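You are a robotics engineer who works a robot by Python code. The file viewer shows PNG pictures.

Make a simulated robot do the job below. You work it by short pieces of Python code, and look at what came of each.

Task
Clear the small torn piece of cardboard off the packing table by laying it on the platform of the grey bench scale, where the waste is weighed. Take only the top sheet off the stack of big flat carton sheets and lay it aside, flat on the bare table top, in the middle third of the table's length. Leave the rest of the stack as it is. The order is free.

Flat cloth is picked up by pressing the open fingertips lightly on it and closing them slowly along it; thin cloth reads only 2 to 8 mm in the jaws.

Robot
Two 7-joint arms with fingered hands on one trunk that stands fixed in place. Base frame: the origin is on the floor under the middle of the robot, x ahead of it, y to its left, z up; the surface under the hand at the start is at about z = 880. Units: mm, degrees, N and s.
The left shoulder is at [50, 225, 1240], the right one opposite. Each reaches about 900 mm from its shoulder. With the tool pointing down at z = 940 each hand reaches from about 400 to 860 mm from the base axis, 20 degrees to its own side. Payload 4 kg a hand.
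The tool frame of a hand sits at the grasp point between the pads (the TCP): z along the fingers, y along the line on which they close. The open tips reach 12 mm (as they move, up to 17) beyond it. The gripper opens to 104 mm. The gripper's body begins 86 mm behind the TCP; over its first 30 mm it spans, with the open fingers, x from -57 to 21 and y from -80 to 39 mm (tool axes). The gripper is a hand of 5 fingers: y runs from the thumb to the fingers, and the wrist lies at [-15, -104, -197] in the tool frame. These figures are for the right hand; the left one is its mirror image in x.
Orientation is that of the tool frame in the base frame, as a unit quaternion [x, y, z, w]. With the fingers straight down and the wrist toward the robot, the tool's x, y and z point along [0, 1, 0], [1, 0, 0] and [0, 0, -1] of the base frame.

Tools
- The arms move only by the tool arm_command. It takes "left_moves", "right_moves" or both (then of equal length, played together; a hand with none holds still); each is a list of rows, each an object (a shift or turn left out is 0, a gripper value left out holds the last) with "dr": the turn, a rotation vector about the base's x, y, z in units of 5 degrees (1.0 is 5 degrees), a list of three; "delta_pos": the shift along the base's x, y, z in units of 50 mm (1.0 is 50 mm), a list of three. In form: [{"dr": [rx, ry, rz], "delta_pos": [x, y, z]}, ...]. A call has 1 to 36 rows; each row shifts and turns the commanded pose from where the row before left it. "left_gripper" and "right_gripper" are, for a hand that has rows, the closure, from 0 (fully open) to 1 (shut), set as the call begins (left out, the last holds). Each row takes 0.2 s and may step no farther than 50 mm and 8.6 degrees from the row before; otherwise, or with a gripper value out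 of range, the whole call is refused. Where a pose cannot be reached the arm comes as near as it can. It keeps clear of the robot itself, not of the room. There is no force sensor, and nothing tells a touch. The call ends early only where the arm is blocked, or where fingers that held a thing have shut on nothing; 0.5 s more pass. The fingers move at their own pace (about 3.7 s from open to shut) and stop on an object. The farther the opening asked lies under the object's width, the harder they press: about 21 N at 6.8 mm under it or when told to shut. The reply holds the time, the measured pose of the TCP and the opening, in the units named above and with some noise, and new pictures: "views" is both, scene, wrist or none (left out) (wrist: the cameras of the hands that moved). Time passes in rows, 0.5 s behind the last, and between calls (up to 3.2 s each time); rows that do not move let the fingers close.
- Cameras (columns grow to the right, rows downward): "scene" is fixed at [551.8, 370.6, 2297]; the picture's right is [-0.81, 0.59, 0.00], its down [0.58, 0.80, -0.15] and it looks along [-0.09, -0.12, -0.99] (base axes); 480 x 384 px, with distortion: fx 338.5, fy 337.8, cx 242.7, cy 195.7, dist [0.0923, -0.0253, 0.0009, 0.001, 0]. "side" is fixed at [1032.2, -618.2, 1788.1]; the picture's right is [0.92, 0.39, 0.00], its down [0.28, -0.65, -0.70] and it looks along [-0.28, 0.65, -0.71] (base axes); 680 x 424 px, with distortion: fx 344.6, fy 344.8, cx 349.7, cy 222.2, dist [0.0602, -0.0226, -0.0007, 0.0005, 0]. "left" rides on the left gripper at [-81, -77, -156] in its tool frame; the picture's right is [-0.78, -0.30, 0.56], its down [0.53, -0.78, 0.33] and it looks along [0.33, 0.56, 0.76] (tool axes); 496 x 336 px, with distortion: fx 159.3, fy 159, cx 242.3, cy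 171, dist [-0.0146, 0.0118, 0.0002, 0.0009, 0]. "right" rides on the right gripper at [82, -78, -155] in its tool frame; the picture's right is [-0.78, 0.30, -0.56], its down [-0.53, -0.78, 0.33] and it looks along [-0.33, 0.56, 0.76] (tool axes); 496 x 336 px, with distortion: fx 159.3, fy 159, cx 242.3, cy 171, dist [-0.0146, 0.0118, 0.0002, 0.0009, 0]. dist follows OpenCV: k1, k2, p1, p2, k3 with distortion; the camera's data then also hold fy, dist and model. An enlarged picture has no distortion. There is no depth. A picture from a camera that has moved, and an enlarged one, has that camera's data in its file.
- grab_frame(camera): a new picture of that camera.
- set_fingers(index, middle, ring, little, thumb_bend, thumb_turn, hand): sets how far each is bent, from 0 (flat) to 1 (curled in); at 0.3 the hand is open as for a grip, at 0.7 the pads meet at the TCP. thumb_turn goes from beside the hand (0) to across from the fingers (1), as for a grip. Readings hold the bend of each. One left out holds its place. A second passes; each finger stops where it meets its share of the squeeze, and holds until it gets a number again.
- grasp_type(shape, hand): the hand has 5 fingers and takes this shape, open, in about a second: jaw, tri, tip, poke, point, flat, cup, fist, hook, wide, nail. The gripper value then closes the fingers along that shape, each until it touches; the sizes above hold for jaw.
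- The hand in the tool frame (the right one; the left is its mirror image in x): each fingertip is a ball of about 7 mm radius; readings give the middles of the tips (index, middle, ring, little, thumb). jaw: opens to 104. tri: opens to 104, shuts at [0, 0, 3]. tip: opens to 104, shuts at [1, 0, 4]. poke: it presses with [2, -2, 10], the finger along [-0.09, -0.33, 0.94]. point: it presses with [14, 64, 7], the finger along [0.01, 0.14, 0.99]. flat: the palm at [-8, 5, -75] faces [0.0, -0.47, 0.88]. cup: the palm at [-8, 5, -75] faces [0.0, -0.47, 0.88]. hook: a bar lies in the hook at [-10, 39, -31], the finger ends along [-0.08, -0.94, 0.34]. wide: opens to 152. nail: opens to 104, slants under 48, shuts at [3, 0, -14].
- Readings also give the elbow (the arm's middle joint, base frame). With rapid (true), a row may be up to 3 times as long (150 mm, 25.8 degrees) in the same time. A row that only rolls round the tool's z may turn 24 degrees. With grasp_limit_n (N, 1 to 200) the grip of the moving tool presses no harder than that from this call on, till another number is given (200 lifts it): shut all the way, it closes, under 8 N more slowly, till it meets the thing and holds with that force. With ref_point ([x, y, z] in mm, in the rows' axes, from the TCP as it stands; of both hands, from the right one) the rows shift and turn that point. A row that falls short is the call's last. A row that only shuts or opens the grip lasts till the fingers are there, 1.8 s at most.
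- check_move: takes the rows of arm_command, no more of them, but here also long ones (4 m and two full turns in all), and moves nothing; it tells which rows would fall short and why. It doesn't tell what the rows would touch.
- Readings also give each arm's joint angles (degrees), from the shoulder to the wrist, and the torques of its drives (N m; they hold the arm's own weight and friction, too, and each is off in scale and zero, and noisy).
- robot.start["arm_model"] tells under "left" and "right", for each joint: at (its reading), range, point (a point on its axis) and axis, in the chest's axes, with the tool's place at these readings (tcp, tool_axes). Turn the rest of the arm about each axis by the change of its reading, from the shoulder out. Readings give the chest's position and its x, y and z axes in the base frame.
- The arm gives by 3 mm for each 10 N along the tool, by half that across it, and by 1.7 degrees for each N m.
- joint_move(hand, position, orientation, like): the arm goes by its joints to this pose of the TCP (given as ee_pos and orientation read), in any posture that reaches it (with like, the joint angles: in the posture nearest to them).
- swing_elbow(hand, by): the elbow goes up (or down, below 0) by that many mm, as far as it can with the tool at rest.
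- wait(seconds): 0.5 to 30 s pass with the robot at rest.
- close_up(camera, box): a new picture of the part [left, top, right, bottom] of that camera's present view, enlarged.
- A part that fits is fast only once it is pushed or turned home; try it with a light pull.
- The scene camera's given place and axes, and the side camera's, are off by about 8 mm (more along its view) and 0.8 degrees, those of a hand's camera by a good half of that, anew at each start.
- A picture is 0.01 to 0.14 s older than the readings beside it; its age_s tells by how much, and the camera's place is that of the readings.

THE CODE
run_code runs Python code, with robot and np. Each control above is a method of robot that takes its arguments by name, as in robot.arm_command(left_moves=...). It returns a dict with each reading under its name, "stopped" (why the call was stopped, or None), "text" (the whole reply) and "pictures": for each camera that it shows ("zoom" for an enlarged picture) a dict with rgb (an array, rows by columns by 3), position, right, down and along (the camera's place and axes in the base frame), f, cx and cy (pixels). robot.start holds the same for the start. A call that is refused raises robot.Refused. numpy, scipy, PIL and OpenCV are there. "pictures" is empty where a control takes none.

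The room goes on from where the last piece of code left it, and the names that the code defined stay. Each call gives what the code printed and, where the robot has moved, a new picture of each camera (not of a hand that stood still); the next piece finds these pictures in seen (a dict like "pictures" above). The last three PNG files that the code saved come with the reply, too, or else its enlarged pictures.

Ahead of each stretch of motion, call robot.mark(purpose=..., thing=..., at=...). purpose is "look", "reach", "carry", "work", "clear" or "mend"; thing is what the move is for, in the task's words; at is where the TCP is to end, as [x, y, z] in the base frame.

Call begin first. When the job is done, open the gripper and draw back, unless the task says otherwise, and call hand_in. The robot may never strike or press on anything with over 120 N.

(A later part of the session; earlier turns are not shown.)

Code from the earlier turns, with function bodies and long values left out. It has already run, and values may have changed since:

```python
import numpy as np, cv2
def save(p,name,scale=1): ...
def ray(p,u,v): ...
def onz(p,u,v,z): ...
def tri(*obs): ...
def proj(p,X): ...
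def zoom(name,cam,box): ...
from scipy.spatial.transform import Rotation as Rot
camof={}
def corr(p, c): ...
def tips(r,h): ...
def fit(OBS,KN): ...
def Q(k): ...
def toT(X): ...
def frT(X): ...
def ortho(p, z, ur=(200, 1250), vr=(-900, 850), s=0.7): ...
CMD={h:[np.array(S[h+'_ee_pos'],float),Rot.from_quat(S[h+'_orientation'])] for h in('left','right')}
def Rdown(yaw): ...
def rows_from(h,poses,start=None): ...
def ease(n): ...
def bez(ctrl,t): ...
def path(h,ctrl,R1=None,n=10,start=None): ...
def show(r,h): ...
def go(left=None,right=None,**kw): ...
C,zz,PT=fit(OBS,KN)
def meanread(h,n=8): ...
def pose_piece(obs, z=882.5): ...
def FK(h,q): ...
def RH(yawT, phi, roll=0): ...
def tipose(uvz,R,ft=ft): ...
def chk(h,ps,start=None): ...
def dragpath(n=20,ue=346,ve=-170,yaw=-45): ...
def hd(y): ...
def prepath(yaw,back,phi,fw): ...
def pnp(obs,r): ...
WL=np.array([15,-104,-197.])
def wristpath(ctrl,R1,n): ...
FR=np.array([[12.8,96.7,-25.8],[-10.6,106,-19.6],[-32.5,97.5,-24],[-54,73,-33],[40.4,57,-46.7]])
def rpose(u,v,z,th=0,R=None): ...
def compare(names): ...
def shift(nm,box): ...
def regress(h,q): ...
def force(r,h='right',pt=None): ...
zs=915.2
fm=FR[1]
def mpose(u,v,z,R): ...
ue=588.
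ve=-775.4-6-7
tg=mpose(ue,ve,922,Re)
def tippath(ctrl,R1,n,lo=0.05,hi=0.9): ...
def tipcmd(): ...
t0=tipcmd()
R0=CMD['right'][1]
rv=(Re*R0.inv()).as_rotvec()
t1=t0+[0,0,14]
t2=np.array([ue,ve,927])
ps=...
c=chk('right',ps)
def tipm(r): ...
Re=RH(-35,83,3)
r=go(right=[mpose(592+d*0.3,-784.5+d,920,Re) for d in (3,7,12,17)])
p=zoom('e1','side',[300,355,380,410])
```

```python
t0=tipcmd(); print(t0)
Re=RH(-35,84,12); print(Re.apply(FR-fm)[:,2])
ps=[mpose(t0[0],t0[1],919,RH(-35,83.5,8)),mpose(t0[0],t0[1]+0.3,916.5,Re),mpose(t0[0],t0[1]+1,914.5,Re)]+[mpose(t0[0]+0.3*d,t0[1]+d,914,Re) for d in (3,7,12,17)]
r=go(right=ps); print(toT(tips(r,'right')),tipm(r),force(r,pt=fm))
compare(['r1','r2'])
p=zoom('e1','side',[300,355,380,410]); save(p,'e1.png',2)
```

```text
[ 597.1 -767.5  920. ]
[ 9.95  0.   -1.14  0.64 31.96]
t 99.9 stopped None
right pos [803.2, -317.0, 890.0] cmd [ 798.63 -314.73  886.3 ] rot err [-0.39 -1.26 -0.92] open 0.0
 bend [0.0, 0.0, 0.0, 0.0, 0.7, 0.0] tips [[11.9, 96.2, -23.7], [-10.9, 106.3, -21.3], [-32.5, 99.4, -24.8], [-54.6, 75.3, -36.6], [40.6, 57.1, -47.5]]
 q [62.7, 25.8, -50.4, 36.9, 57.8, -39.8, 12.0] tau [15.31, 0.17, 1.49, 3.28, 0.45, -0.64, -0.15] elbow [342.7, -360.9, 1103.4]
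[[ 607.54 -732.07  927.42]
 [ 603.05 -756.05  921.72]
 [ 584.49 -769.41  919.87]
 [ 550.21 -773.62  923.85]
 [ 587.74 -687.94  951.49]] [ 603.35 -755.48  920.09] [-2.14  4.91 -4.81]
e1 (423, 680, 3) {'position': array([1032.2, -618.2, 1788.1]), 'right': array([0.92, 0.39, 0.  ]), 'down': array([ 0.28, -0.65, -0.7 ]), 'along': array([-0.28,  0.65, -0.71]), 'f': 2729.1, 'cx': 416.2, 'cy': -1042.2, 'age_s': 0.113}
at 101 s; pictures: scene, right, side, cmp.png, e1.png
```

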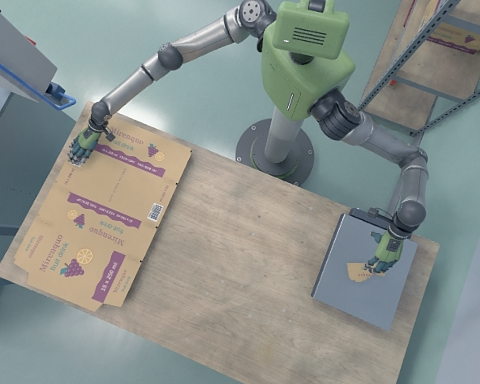

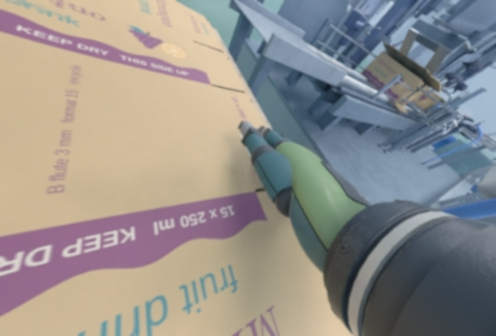

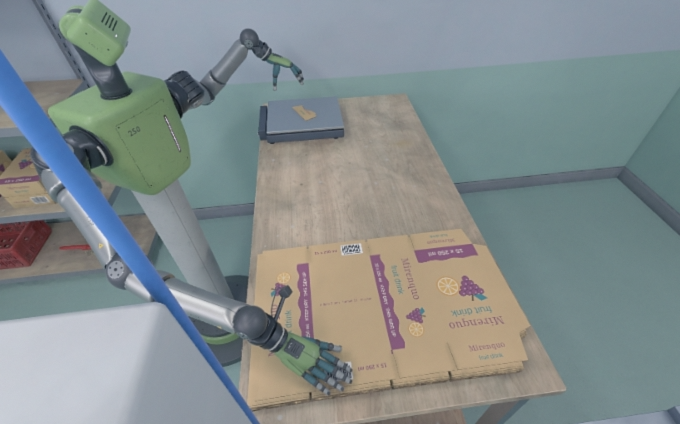

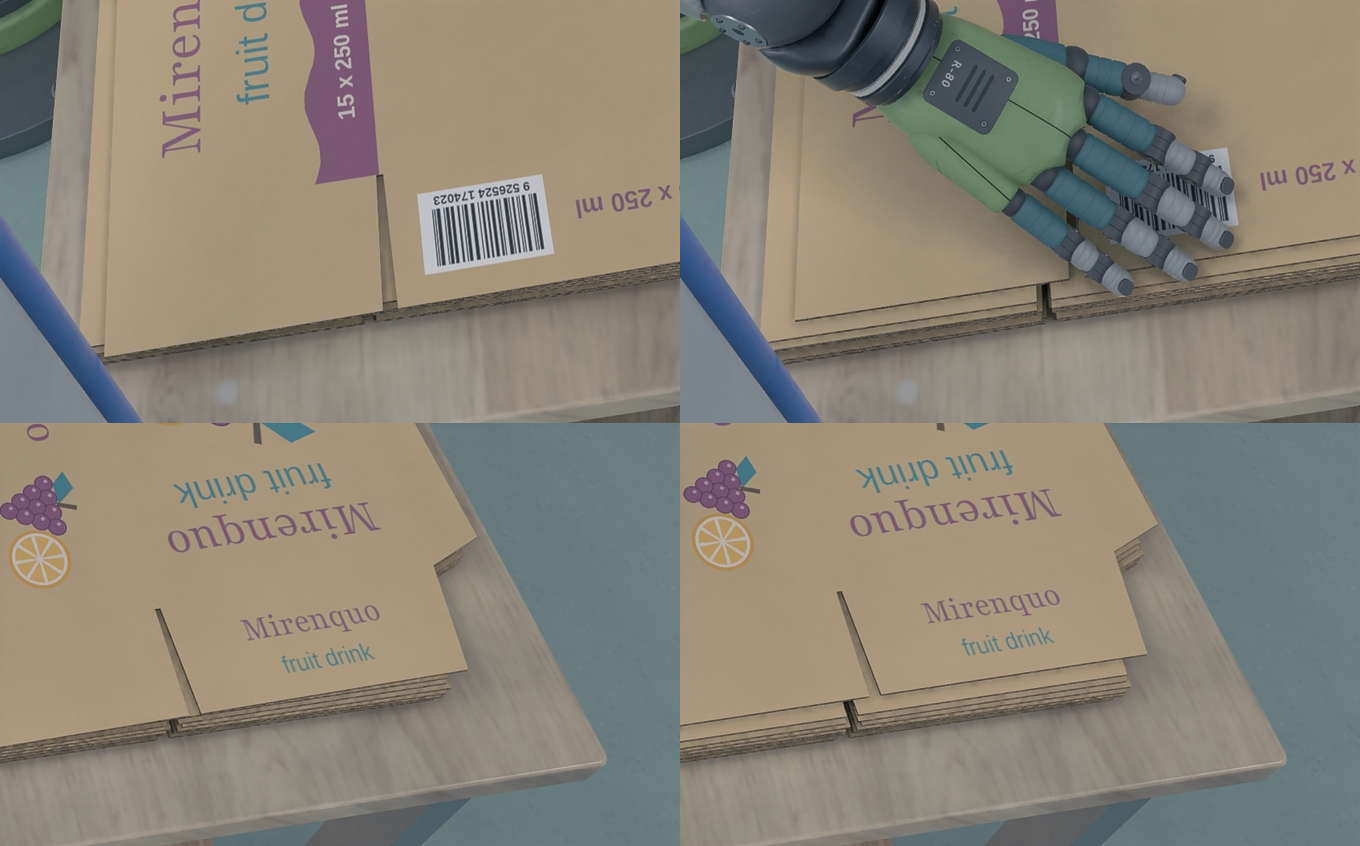

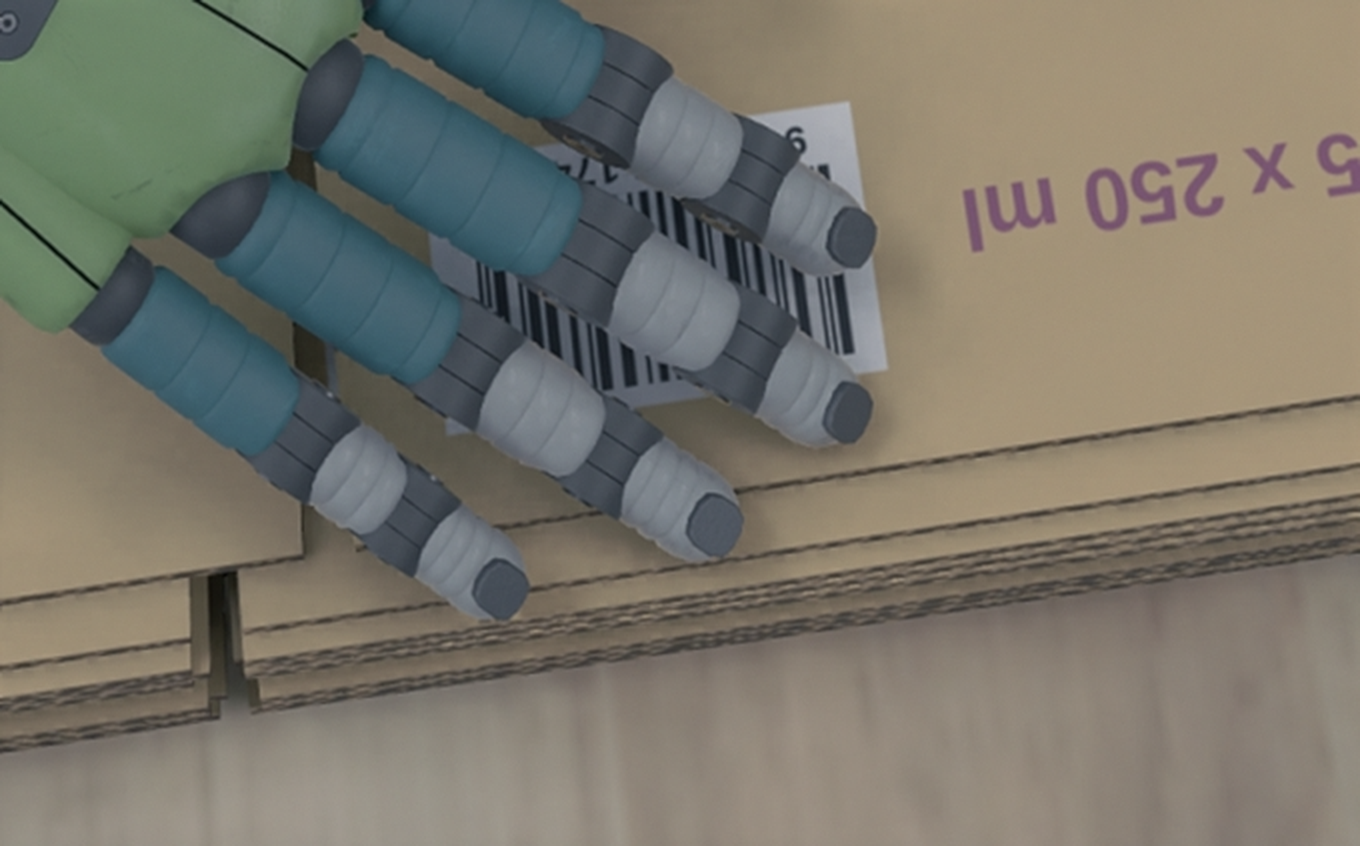

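```python
p=zoom('e2','side',[235,385,285,420]); save(p,'e2.png',2)
p=zoom('e3','side',[490,350,545,385]); save(p,'e3.png',2); camof['e3']='side'; camof['z19']='side'
p=zoom('e4','side',[245,240,295,275]); save(p,'e4.png',2); camof['e4']='side'
```

```text
e2 (423, 680, 3) {'position': array([1032.2, -618.2, 1788.1]), 'right': array([0.92, 0.39, 0.  ]), 'down': array([ 0.28, -0.65, -0.7 ]), 'along': array([-0.28,  0.65, -0.71]), 'f': 4268.8, 'cx': 1433.8, 'cy': -1984.8, 'age_s': 0.125}
e3 (423, 680, 3) {'position': array([1032.2, -618.2, 1788.1]), 'right': array([0.92, 0.39, 0.  ]), 'down': array([ 0.28, -0.65, -0.7 ]), 'along': array([-0.28,  0.65, -0.71]), 'f': 4207.7, 'cx': -1666.4, 'cy': -1527.0, 'age_s': 0.094}
e4 (423, 680, 3) {'position': array([1032.2, -618.2, 1788.1]), 'right': array([0.92, 0.39, 0.  ]), 'down': array([ 0.28, -0.65, -0.7 ]), 'along': array([-0.28,  0.65, -0.71]), 'f': 4177.8, 'cx': 1302.1, 'cy': -214.8, 'age_s': 0.063}
at 104 s; pictures: e2.png, e3.png, e4.png
```

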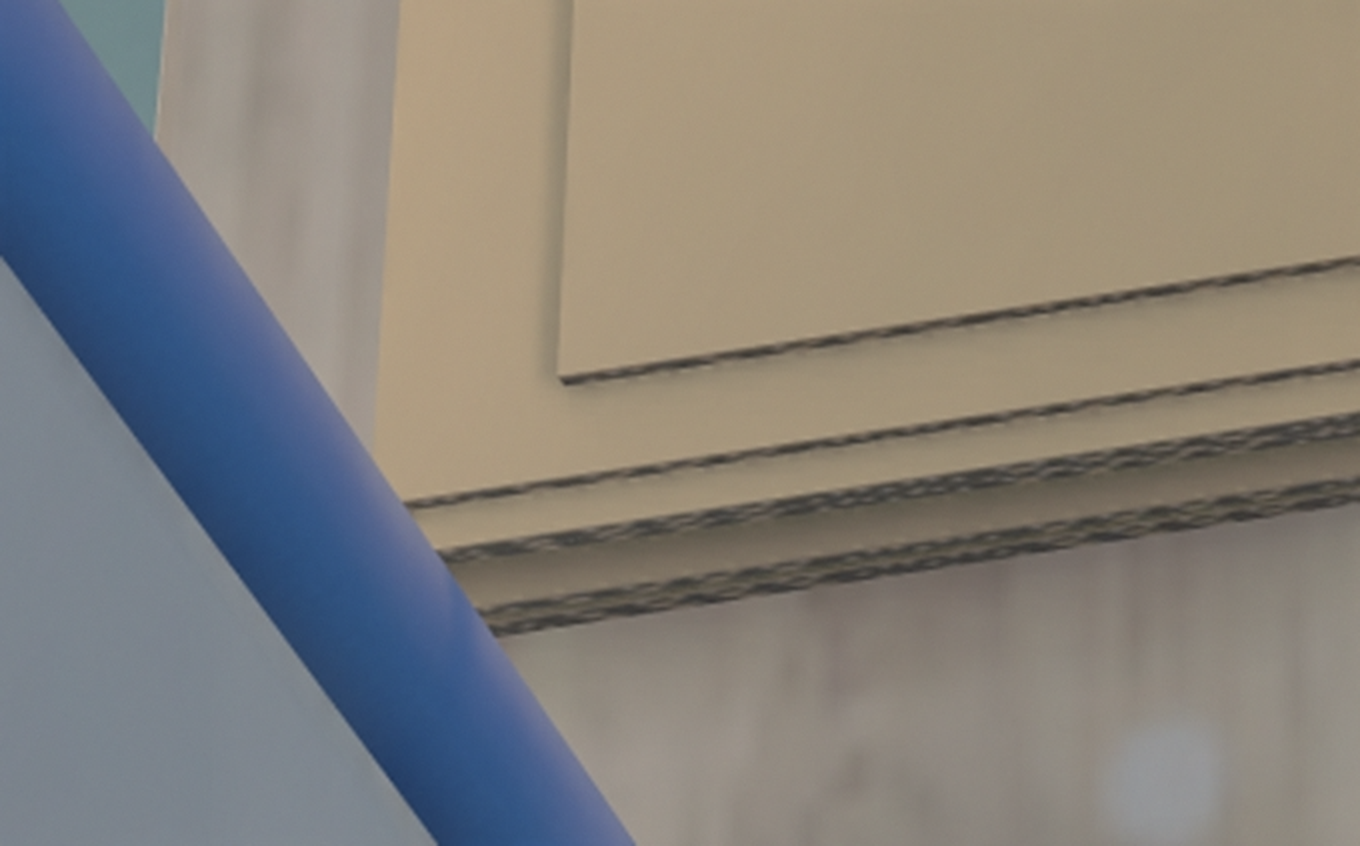

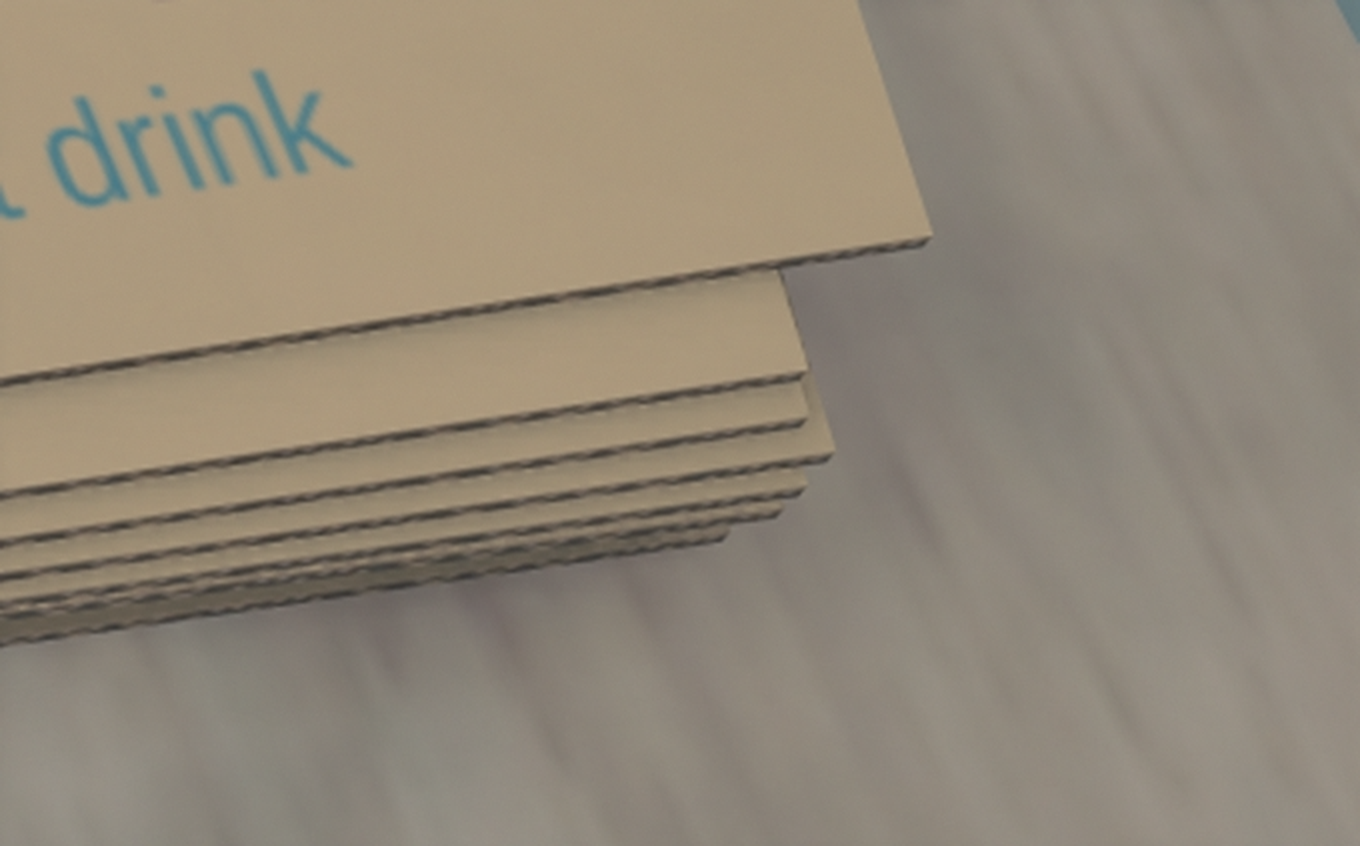

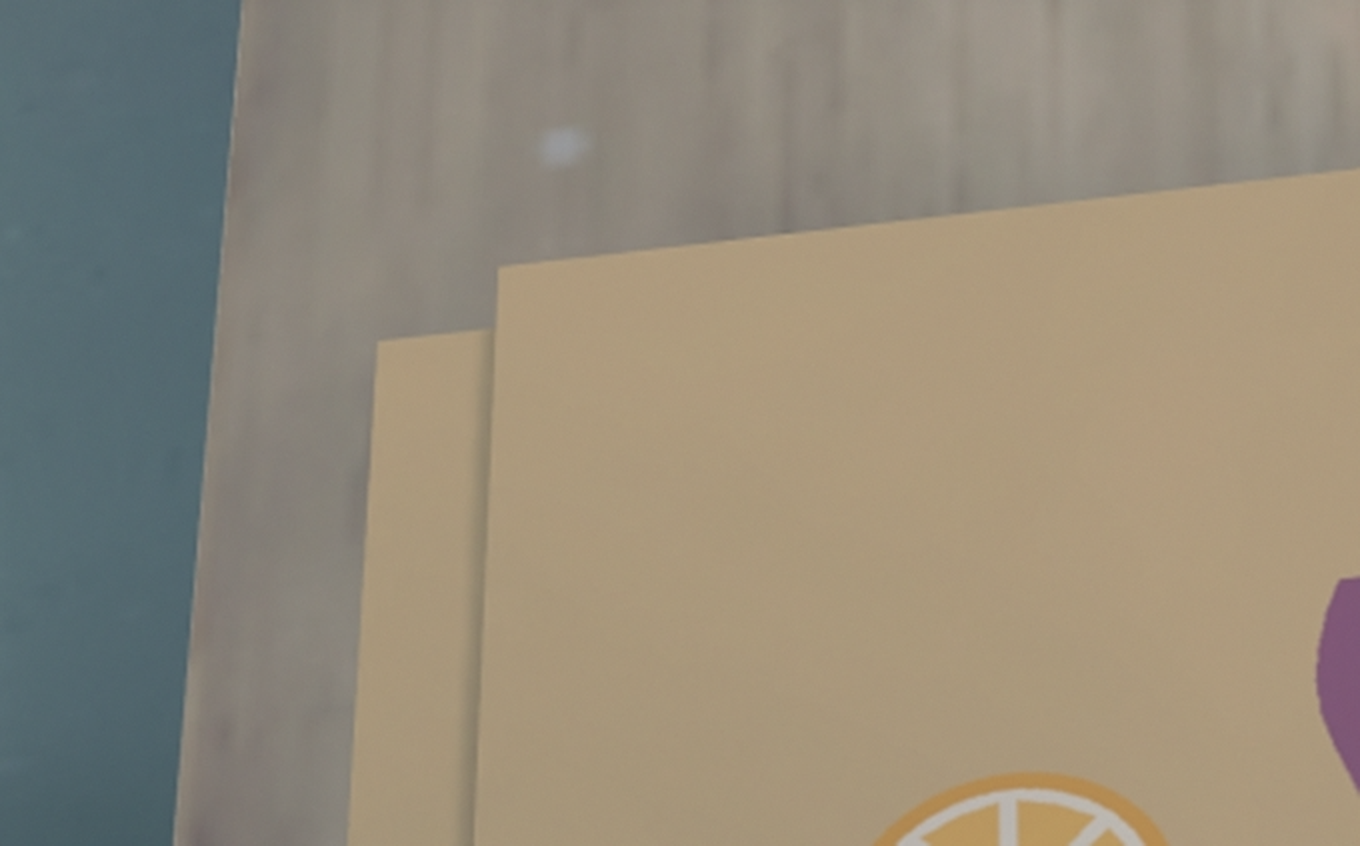

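```python
def T2(k,u,v,z): return toT(onz(Q(k),u/2-.25,v/2-.25,z))
print('top nr',T2('e2',559,376,zs),toT(PT['nr']))
print('top fr',T2('e3',933,236,zs),T2('z19',943,350,zs))
print('top nl',T2('e4',499,266,zs),toT(PT['nl']))
print('2nd fr',T2('e3',807,370,zs-3),T2('z19',820,400,zs-3))
print('2nd nl',T2('e4',378,341,zs-3),toT(onz(Q('z15'),82,187,912.2)))
print('3rd fr',T2('e3',807,418,zs-6),T2('z19',813,434,zs-6))
```

```text
top nr [ 382.93 -761.95  915.2 ] [ 378.91 -780.83  915.18]
top fr [1051.22 -756.59  915.2 ] [1046.55 -767.88  915.2 ]
top nl [ 379.4  -311.76  915.2 ] [ 369.21 -330.96  915.18]
2nd fr [1033.39 -766.91  912.2 ] [1033.26 -770.    912.2 ]
2nd nl [ 363.2  -320.03  912.2 ] [ 361.82 -323.54  912.2 ]
3rd fr [1032.66 -770.57  909.2 ] [1032.5 -772.2  909.2]
at 104 s; pictures: none, as the robot has not moved
```

```python
fg=np.array([-32.5,99.4,-24.8])
def gpose(u,v,z,R): return (frT([u,v,z])-R.apply(fg),R)
g0=toT(CMD['right'][0]+CMD['right'][1].apply(fg)); print(g0)
Rg=RH(-35,87,15); print(Rg.apply(np.array([[12,96.2,-24.5],[-10.9,106.5,-20.6],fg,[-54.6,75.3,-36]])-fg)[:,2])
R0=CMD['right'][1]; rv=(Rg*R0.inv()).as_rotvec()
ps=[gpose(g0[0]+0.1*d,g0[1]+d,g0[2]+(917.2-g0[2])*f,Rot.from_rotvec(rv*f)*R0) for d,f in ((0,0.5),(4,1),(11,1),(19,1),(26,1),(31,1))]
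robot.mark(purpose='work',thing='top sheet of the stack',at=[float(a) for a in ps[-1][0]])
c=chk('right',ps); print(c)
if c.startswith('every'):
    r=go(right=ps); print(toT(tips(r,'right')),force(r,pt=fg))
    compare(['r1','r2','r3'])
    p=zoom('e5','scene',[135,205,185,270]); save(p,'e5.png',2); camof['e5']='scene'
```

```text
[ 583.56 -764.73  913.83]
[11.07  1.9   0.    3.87]
every row is in reach
t 105.8 stopped None
right pos [786.4, -289.0, 898.3] cmd [ 783.82 -286.27  896.66] rot err [-0.19 -1.   -0.58] open 0.0
 bend [0.0, 0.0, 0.0, 0.0, 0.7, 0.0] tips [[11.9, 96.2, -23.7], [-11.9, 106.6, -19.1], [-34.1, 96.6, -23.5], [-54.6, 75.3, -36.6], [40.6, 57.1, -47.5]]
 q [61.4, 27.3, -49.8, 43.9, 58.0, -45.3, 16.8] tau [16.91, 1.46, 2.54, 3.66, 0.3, 0.08, 0.03] elbow [336.0, -373.1, 1099.9]
[[ 608.76 -700.63  930.77]
 [ 604.76 -724.78  920.92]
 [ 583.42 -737.11  918.78]
 [ 552.16 -742.89  924.68]
 [ 588.47 -658.89  958.42]] [-0.74  2.27 -3.31]
e5 (384, 480, 3) {'position': array([ 551.8,  370.6, 2297. ]), 'right': array([-0.81,  0.59,  0.  ]), 'down': array([ 0.58,  0.8 , -0.15]), 'along': array([-0.09, -0.12, -0.99]), 'f': 2008.1, 'cx': 726.8, 'cy': -54.7, 'age_s': 0.084}
at 107 s; pictures: scene, right, side, cmp.png, e5.png
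```

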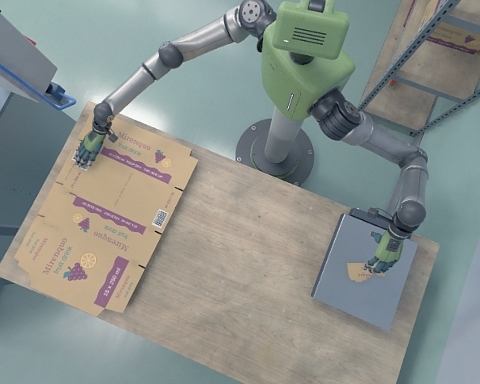

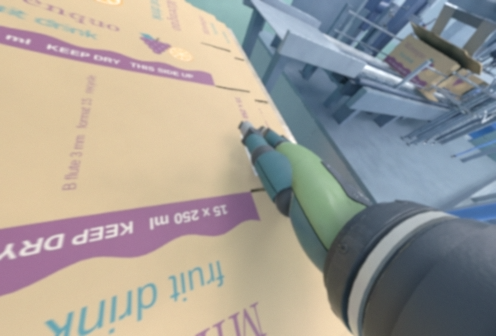

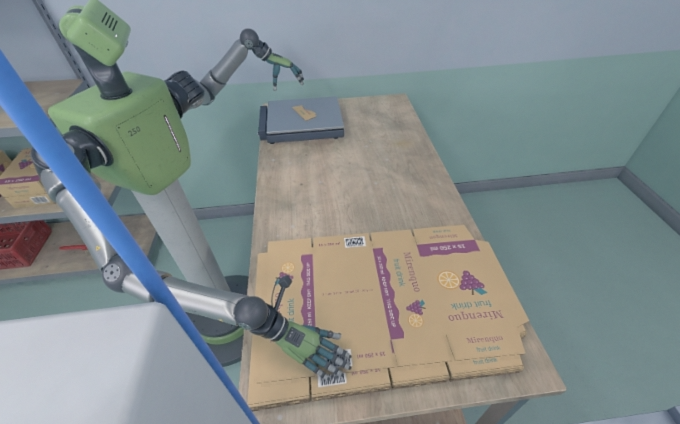

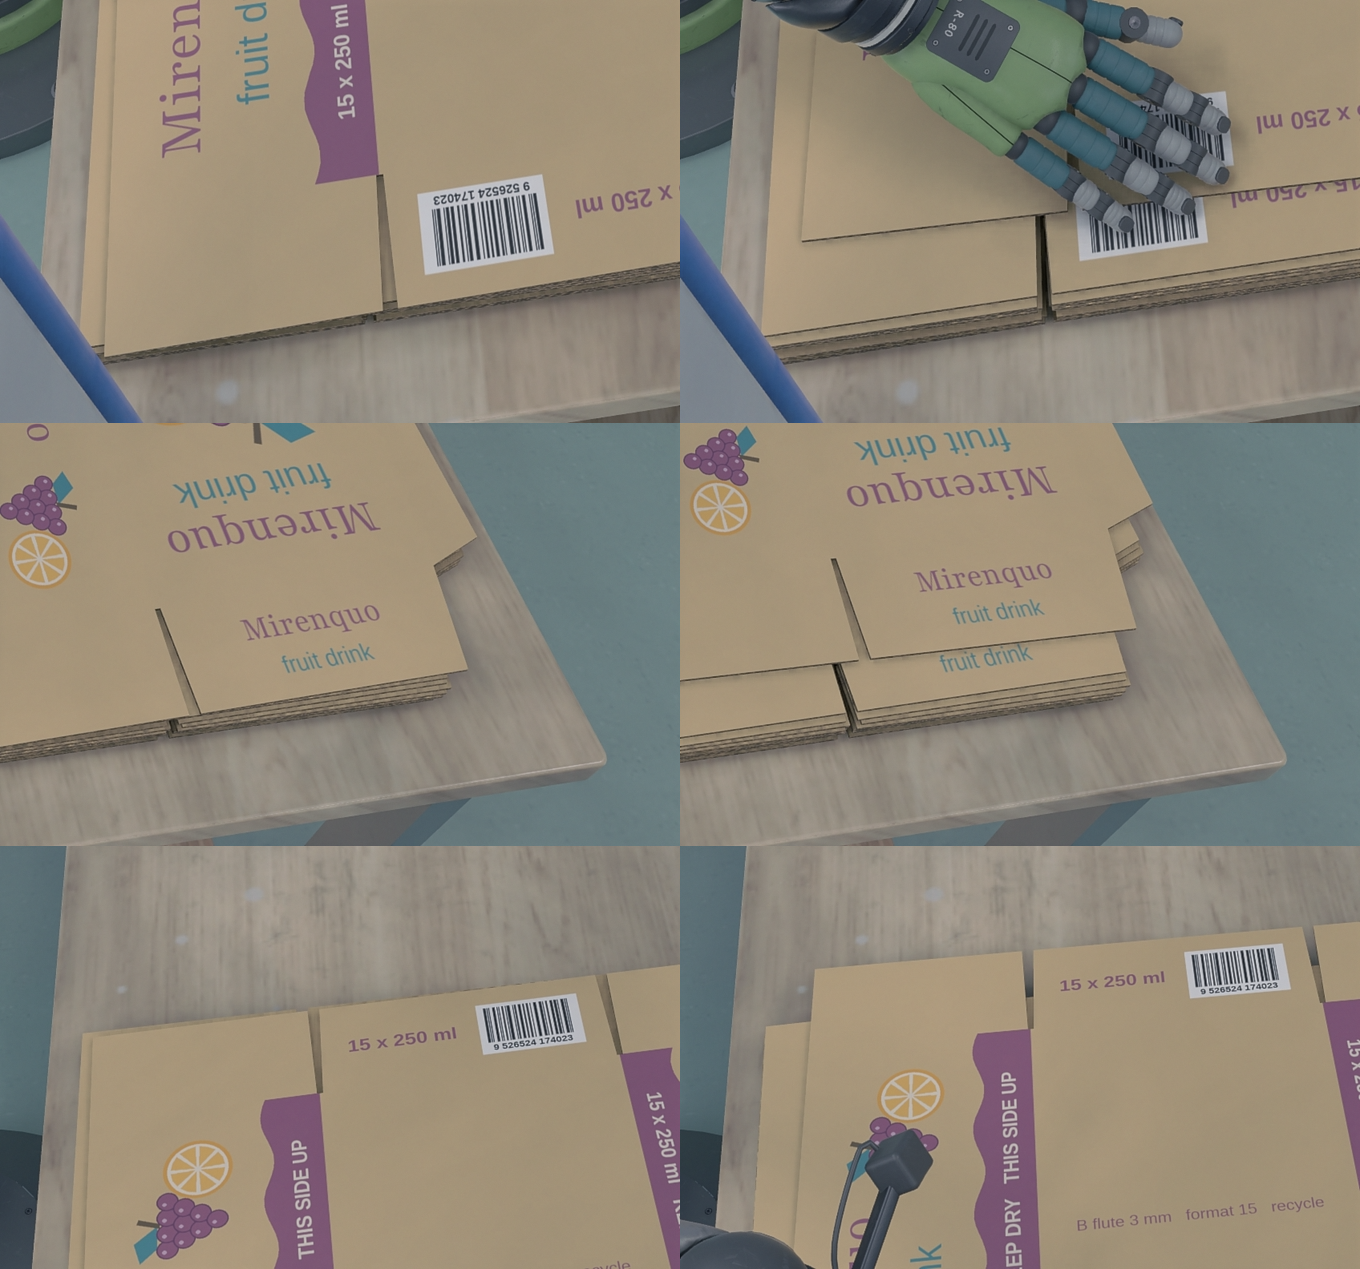

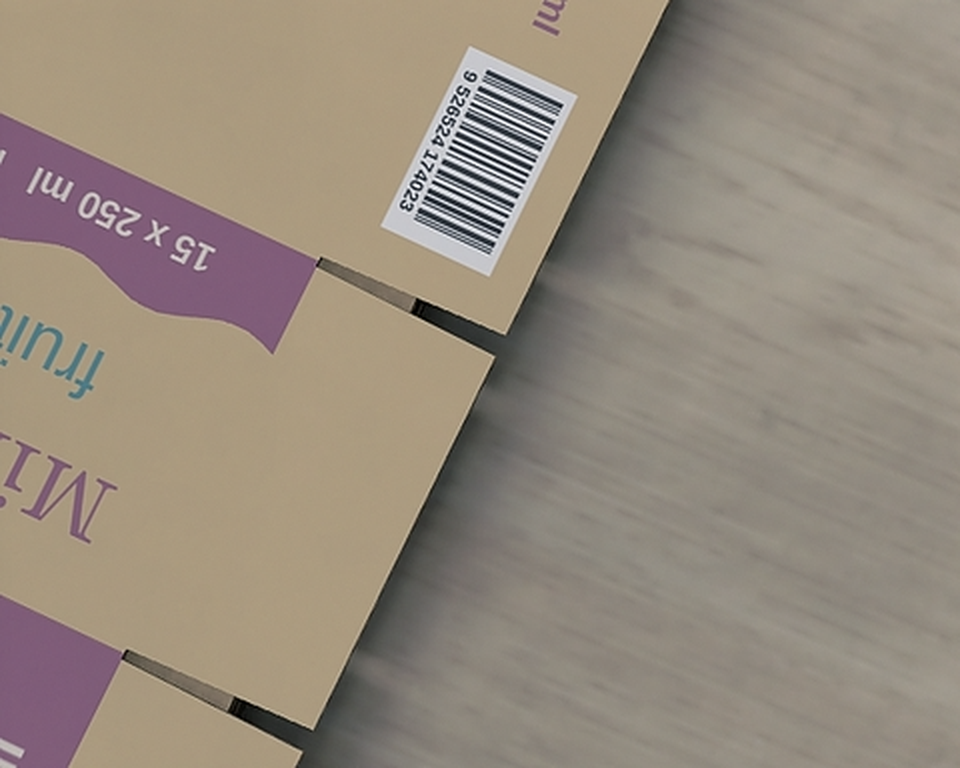

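```python
for n_,u,v in [('slot near',507,335),('slot far',495,357),('next slot',314,731)]: print(n_,T2('e5',u,v,zs))
print('2nd edge',T2('e5',414,304,zs-3),T2('e5',232,705,zs-3))
def T1(k,u,v,z): return toT(onz(Q(k),u,v,z))
cur=dict(nr=T1('r1',122,240,zs),fr=T1('r2',456,206,zs),nl=T1('r3',135,123,zs),frt=T1('r2',472,80,zs)); print(cur, '2nd nl',T1('r3',85,180,zs-3))
SH={k:toT(PT[k])[:2] for k in ('nr','nl','fl','fln','flt','frt','frn','fr')}; SH['com']=np.array([725.,-549.])
def sheetpose(cur):
    a=np.array([SH[k] for k in cur]); b=np.array([cur[k][:2] for k in cur]); a0=a-a.mean(0); b0=b-b.mean(0)
    th=np.arctan2((a0[:,0]*b0[:,1]-a0[:,1]*b0[:,0]).sum(),(a0*b0).sum()); R2=np.array([[np.cos(th),-np.sin(th)],[np.sin(th),np.cos(th)]])
    out={k:R2@(SH[k]-a.mean(0))+b.mean(0) for k in SH}; print('yaw',np.degrees(th)+1.12,'res',np.abs(a0@R2.T-b0).max(),out); return out
sp=sheetpose(cur)
print('bottom sheet left edge',[T2('h2',u,v,879) for u,v in [(410,348),(860,345),(905,345),(990,344)]])
Rq=RH(-57,38,0)
JL=np.array([[-6,7,4],[11,7,4],[27,8,0],[42,10,-12],[0,-8,3],[0,-19,-17],[0,-37,-48],[15,-104,-197],[-81,-77,-156.]])
print(toT(Rq.apply(JL)))
```

```text
slot near [ 732.37 -281.76  915.2 ]
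slot far [ 740.76 -282.39  915.2 ]
next slot [ 878.23 -285.77  915.2 ]
2nd edge [ 735.31 -316.33  912.2 ] [ 881.66 -315.7   912.2 ]
{'nr': array([ 384.4 , -723.94,  915.2 ]), 'fr': array([1051.66, -741.73,  915.2 ]), 'nl': array([ 395.63, -274.36,  915.2 ]), 'frt': array([1105.83, -657.76,  915.2 ])} 2nd nl [ 363.49 -317.77  912.2 ]
yaw -1.5139040670370263 res 0.5540119480939296 {'nr': array([ 384.24, -723.96]), 'nl': array([ 395.23, -274.11]), 'fl': array([1064.57, -291.74]), 'fln': array([1074.88, -361.27]), 'flt': array([1114.03, -377.69]), 'frt': array([1105.98, -658.32]), 'frn': array([1065.88, -672.83]), 'fr': array([1052.06, -741.39]), 'com': array([ 740.62, -508.28])}
bottom sheet left edge [array([ 844.79, -319.08,  879.  ]), array([ 707.72, -320.73,  879.  ]), array([ 698.36, -320.76,  879.  ]), array([ 682.21, -321.08,  879.  ])]
[[  -0.97   -9.53    3.05]
 [  13.29   -0.27    3.05]
 [  25.33   10.57    6.3 ]
 [  33.43   25.64   15.27]
 [  -1.39    2.15   -8.15]
 [ -13.67   21.05   -4.51]
 [ -33.01   50.83    0.4 ]
 [-106.84  192.06   39.33]
 [-160.7    98.74   35.37]]
at 107 s; pictures: none, as the robot has not moved
```

```python
pin=np.array([768,-302.5,913.]); pre=pin-hd(-57)*42+[0,0,2]
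n=24
p0,R0=CMD['left']; rv=(Rq*R0.inv()).as_rotvec(); print(np.degrees(np.linalg.norm(rv)))
psl=[(bez([p0,frT([660,250,1130]),frT(pre-hd(-57)*90+[0,0,90]),frT(pre)],t),Rot.from_rotvec(rv*min(1,t/0.95))*R0) for t in ease(n)]
for p,R in psl[::2]+psl[-2:]: print(toT(p),toT(p+R.apply(WL)),round((p+R.apply([0,-26,3]))[2]))
pr0=CMD['right'][0]; t0=toT(pr0)
psr=[(pr0+frT([0,-2.5,2]),Rg),(pr0+frT([0,-5,10]),Rg)]
psr+=path('right',[pr0+frT([-5,-5,90]),frT([450,-620,1050])],RH(-25,88,5),n=10,start=psr[-1]); psr+=[psr[-1]]*(n-len(psr))
later=[(frT(pin),Rq),(frT([762,-240,945]),RH(-57,38)),(frT([745,130,985]),RH(-57,40)),(frT([745,180,975]),RH(-57,42)),(frT([745,170,912]),RH(-57,72))]
c=chk('left',psl+later); c2=chk('right',psr); mx=max(np.linalg.norm(a['delta_pos']) for a in rows_from('left',psl)); print(c,c2,mx)
if c.startswith('every') and c2.startswith('every') and mx<1:
    robot.mark(purpose='reach',thing='top sheet of the stack',at=[float(a) for a in frT(pin)])
    r=go(left=psl,right=psr,left_gripper=0.69,grasp_limit_n=10); print(toT(tips(r,'left')),toT(r['left_elbow']))
    p=zoom('n3','left',[190,120,330,270]); save(p,'n3.png',2)
```

```text
78.64426405423838
[ 511.01  426.28 1115.82] [ 383.23  440.58 1298.35] 1110
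[ 537.77  387.17 1115.92] [ 401.93  413.45 1291.15] 1109
[ 567.93  331.82 1112.15] [ 423.71  373.69 1277.36] 1104
[ 598.47  261.09 1102.92] [ 447.09  321.53 1255.5 ] 1092
[ 627.17  178.21 1087.59] [ 471.23  259.31 1225.27] 1075
[ 652.74   88.62 1066.6 ] [ 495.82  191.37 1187.72] 1052
[ 674.72   -0.85 1041.3 ] [ 520.86  123.3  1145.04] 1025
[ 693.27  -83.2  1013.66] [ 546.32   60.93 1100.18] 995
[ 708.86 -152.55  985.93] [ 571.93    9.16 1056.31] 966
[ 721.99 -205.32  960.24] [ 596.96  -29.07 1016.37] 939
[ 732.97 -240.87  938.31] [620.14 -53.39 982.69] 916
[ 741.71 -261.39  921.36] [634.87 -69.33 960.7 ] 899
[ 741.71 -261.39  921.36] [634.87 -69.33 960.7 ] 899
[ 745.13 -267.28  915.  ] [638.28 -75.21 954.33] 893
every row is in reach every row is in reach 0.964054183564296
t 114.9 stopped None
left pos [775.8, 150.3, 914.8] cmd [777.4  149.35 915.  ] rot err [-0.1  -0.1  -0.11] open 33.5
 bend [0.58, 0.58, 0.58, 0.57, 0.57, 1.0] tips [[-5.9, 23.2, 4.7], [11.2, 23.3, 3.9], [27.9, 24.0, 0.1], [41.7, 26.1, -12.4], [-1.4, -24.3, 2.7]]
 q [43.8, 26.7, -50.1, 60.1, 18.7, 9.2, 29.5] tau [11.98, 2.2, 8.61, 4.95, 0.04, 1.27, 0.0] elbow [280.5, 369.6, 1016.2]
t 114.9 stopped None
right pos [704.3, -305.3, 1048.6] cmd [ 702.98 -304.5  1050.  ] rot err [ 0.09  0.15 -0.24] open 0.0
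 bend [0.0, 0.0, 0.0, 0.0, 0.7, 0.0] tips [[11.9, 96.2, -23.7], [-11.9, 106.6, -19.1], [-34.1, 96.6, -23.5], [-54.6, 75.3, -36.6], [40.6, 57.1, -47.5]]
 q [66.9, 43.6, -50.3, 76.1, 59.7, -69.0, 19.9] tau [18.15, 3.79, 6.58, 2.55, -0.1, 0.98, 0.09] elbow [298.3, -455.9, 1149.1]
[[ 749.04 -283.91  930.24]
 [ 763.09 -274.15  930.79]
 [ 775.72 -262.92  933.66]
 [ 782.66 -248.21  942.98]
 [ 736.11 -255.68  893.96]] [ 429.6   175.29 1016.2 ]
n3 (331, 496, 3) {'position': array([587.7, 151.9, 951.5]), 'right': array([-0.12, -0.81, -0.57]), 'down': array([ 0.05,  0.57, -0.82]), 'along': array([ 0.99, -0.12, -0.03]), 'f': 348.9, 'cx': 209.3, 'cy': 112.2, 'age_s': 0.041}
at 115 s; pictures: scene, right, left, side, n3.png
```

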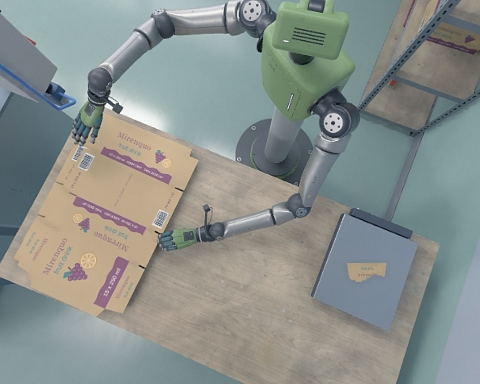

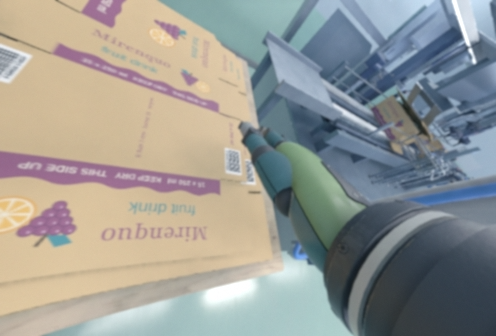

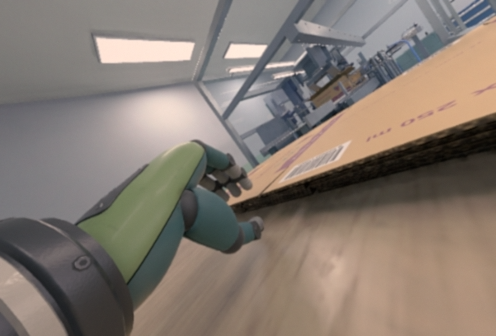

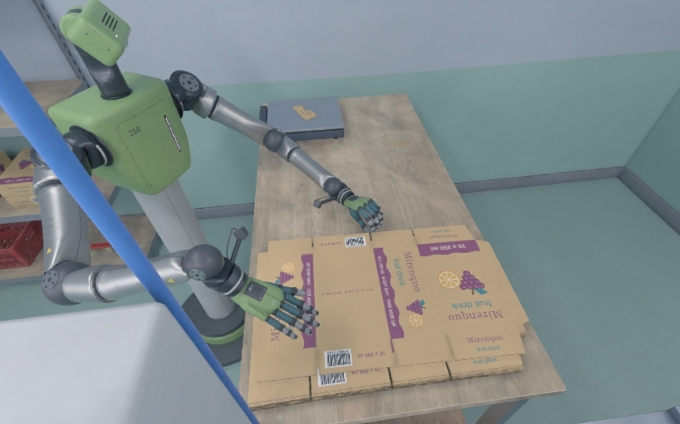

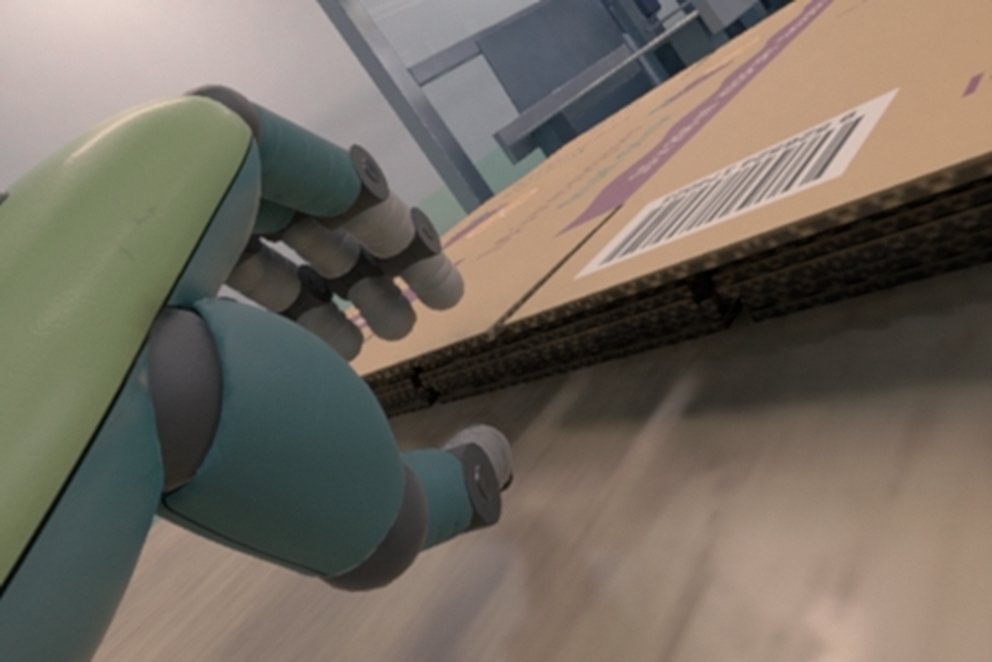

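```python
r=go(left=path('left',[frT(pin+[0,0,1.5])],n=5)); print(toT(tips(r,'left')))
if r['stopped'] is None:
    r=go(left=path('left',[frT(pin+[0,0,-0.5])],n=7),left_gripper=1.0,grasp_limit_n=8); print(toT(tips(r,'left')),force(r,'left',np.zeros(3)))
p=zoom('n3','left',[190,120,330,270]); save(p,'n3.png',2)
p=zoom('n1','side',[335,200,405,255]); save(p,'n1.png',2)
```

```text
t 116.2 stopped None
left pos [814.0, 132.4, 915.4] cmd [815.02 130.68 914.5 ] rot err [-0.1  -0.1  -0.11] open 33.5
 bend [0.58, 0.58, 0.58, 0.57, 0.57, 1.0] tips [[-5.9, 23.2, 4.7], [11.2, 23.3, 3.9], [27.9, 24.0, 0.1], [41.7, 26.1, -12.4], [-1.4, -24.3, 2.7]]
 q [50.9, 20.4, -55.3, 46.3, 18.3, 14.0, 32.4] tau [13.22, 1.41, 7.28, 4.32, 0.14, 1.25, 0.05] elbow [315.3, 331.5, 1041.8]
[[ 772.81 -318.77  930.84]
 [ 786.86 -309.    931.39]
 [ 799.49 -297.77  934.26]
 [ 806.42 -283.07  943.58]
 [ 759.87 -290.53  894.56]]
t 118.7 stopped None
left pos [813.9, 132.7, 915.7] cmd [815.02 130.68 912.5 ] rot err [-0.17 -0.68 -0.27] open 10.9
 bend [0.69, 0.67, 0.7, 0.7, 0.65, 1.0] tips [[-5.7, 8.6, 3.8], [11.5, 11.2, 2.7], [28.2, 7.6, 1.0], [42.9, 7.4, -11.6], [-0.6, -12.9, 1.8]]
 q [50.8, 20.2, -54.9, 45.8, 18.1, 14.8, 31.8] tau [10.91, 0.85, 5.89, 2.99, 0.11, -0.06, 0.03] elbow [315.2, 331.9, 1034.8]
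[[ 767.72 -310.21  920.22]
 [ 782.56 -301.5   923.  ]
 [ 794.7  -289.49  921.21]
 [ 801.56 -273.02  928.73]
 [ 764.14 -295.12  904.35]] [ 1.38 -2.58 -6.3 ]
n3 (331, 496, 3) {'position': array([624. , 134.5, 948.8]), 'right': array([-0.11, -0.81, -0.58]), 'down': array([ 0.06,  0.57, -0.82]), 'along': array([ 0.99, -0.12, -0.02]), 'f': 348.9, 'cx': 209.3, 'cy': 112.2, 'age_s': 0.044}
n1 (423, 680, 3) {'position': array([1032.2, -618.2, 1788.1]), 'right': array([0.92, 0.39, 0.  ]), 'down': array([ 0.28, -0.65, -0.7 ]), 'along': array([-0.28,  0.65, -0.71]), 'f': 2655.2, 'cx': 184.0, 'cy': 170.8, 'age_s': 0.065}
at 119 s; pictures: scene, left, side, n3.png, n1.png
```

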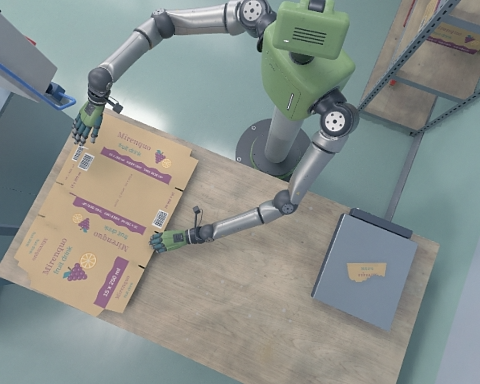

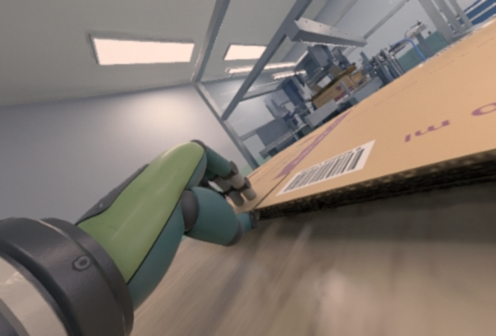

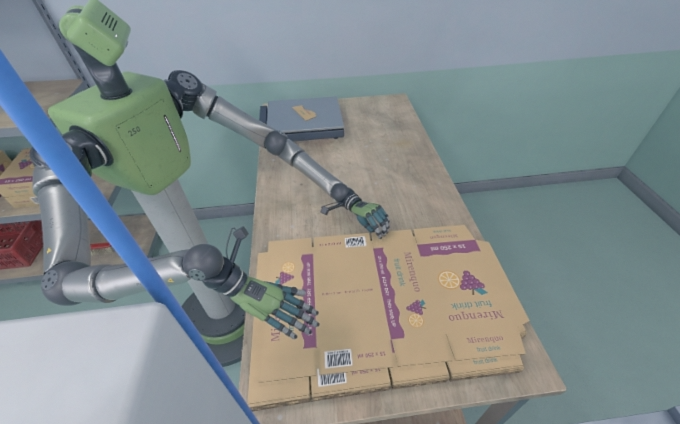

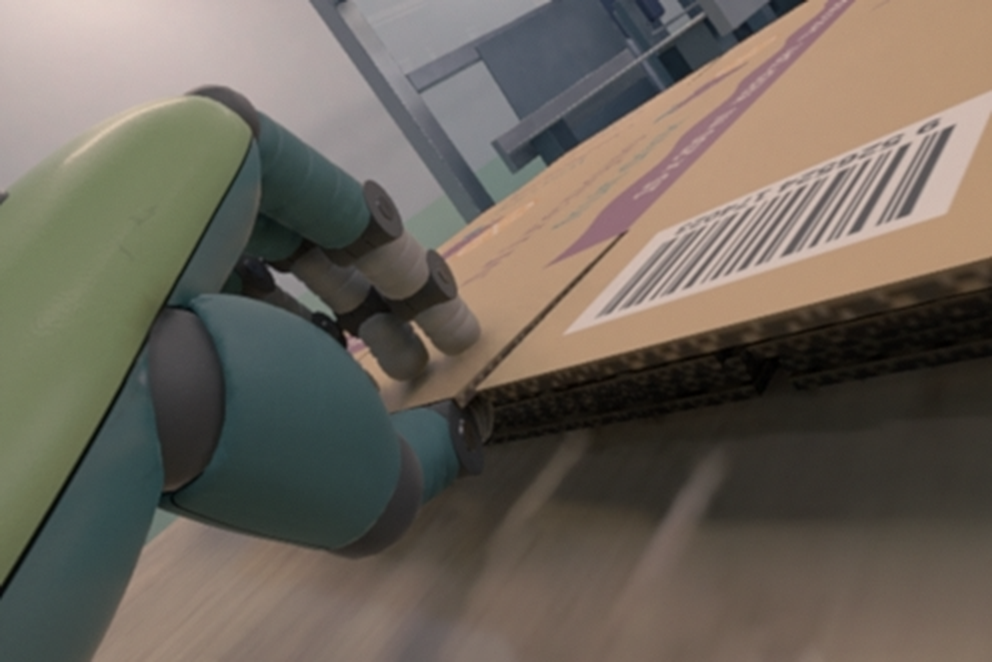

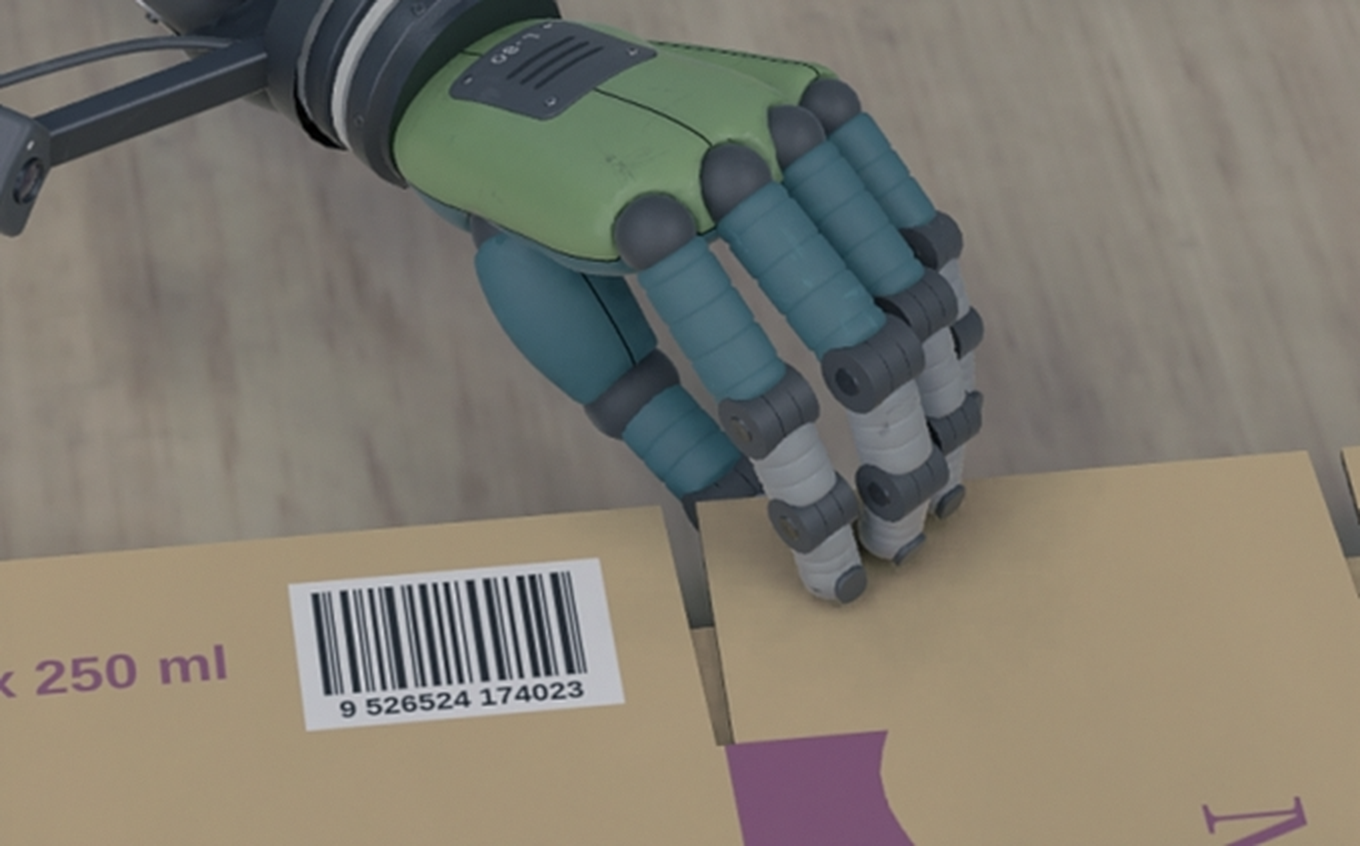

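```python
robot.mark(purpose='carry',thing='top sheet of the stack',at=[float(a) for a in frT([748,178,905])])
r=go(left=path('left',[frT(pin+[0,0,22]),frT(pin+[-1,12,45])],RH(-57,34),n=7)); print(toT(tips(r,'left')),force(r,'left',np.zeros(3)),toT(r['left_elbow']))
p=zoom('n3','left',[190,120,330,270]); save(p,'n3.png',2)
p=zoom('n1','side',[335,190,405,245]); save(p,'n1.png',2)
compare(['r1','r2'])
```

```text
t 120.5 stopped None
left pos [806.6, 141.6, 958.8] cmd [808.05 140.49 958.  ] rot err [-0.39 -0.09 -0.1 ] open 8.6
 bend [0.7, 0.7, 0.7, 0.71, 0.66, 1.0] tips [[-5.5, 7.0, 2.9], [10.8, 9.7, 2.8], [27.5, 6.9, 0.1], [43.0, 7.4, -12.0], [-1.3, -11.1, 2.6]]
 q [48.9, 24.1, -50.8, 55.2, 18.7, 11.8, 30.8] tau [12.94, 1.41, 9.04, 4.68, 0.27, 1.42, 0.06] elbow [304.4, 354.0, 1034.2]
[[ 765.14 -297.08  963.04]
 [ 779.61 -289.41  965.25]
 [ 791.56 -277.15  964.33]
 [ 799.29 -260.49  971.39]
 [ 763.   -286.19  948.13]] [-1.68  1.21 -0.03] [ 442.23  149.69 1034.2 ]
n3 (331, 496, 3) {'position': array([616.1, 144.1, 982.9]), 'right': array([-0.08, -0.83, -0.55]), 'down': array([ 0.1 ,  0.54, -0.83]), 'along': array([ 0.99, -0.12,  0.03]), 'f': 348.9, 'cx': 209.3, 'cy': 112.2, 'age_s': 0.042}
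n1 (423, 680, 3) {'position': array([1032.2, -618.2, 1788.1]), 'right': array([0.92, 0.39, 0.  ]), 'down': array([ 0.28, -0.65, -0.7 ]), 'along': array([-0.28,  0.65, -0.71]), 'f': 2655.2, 'cx': 184.0, 'cy': 247.9, 'age_s': 0.063}
at 121 s; pictures: scene, left, side, n3.png, n1.png, cmp.png
```

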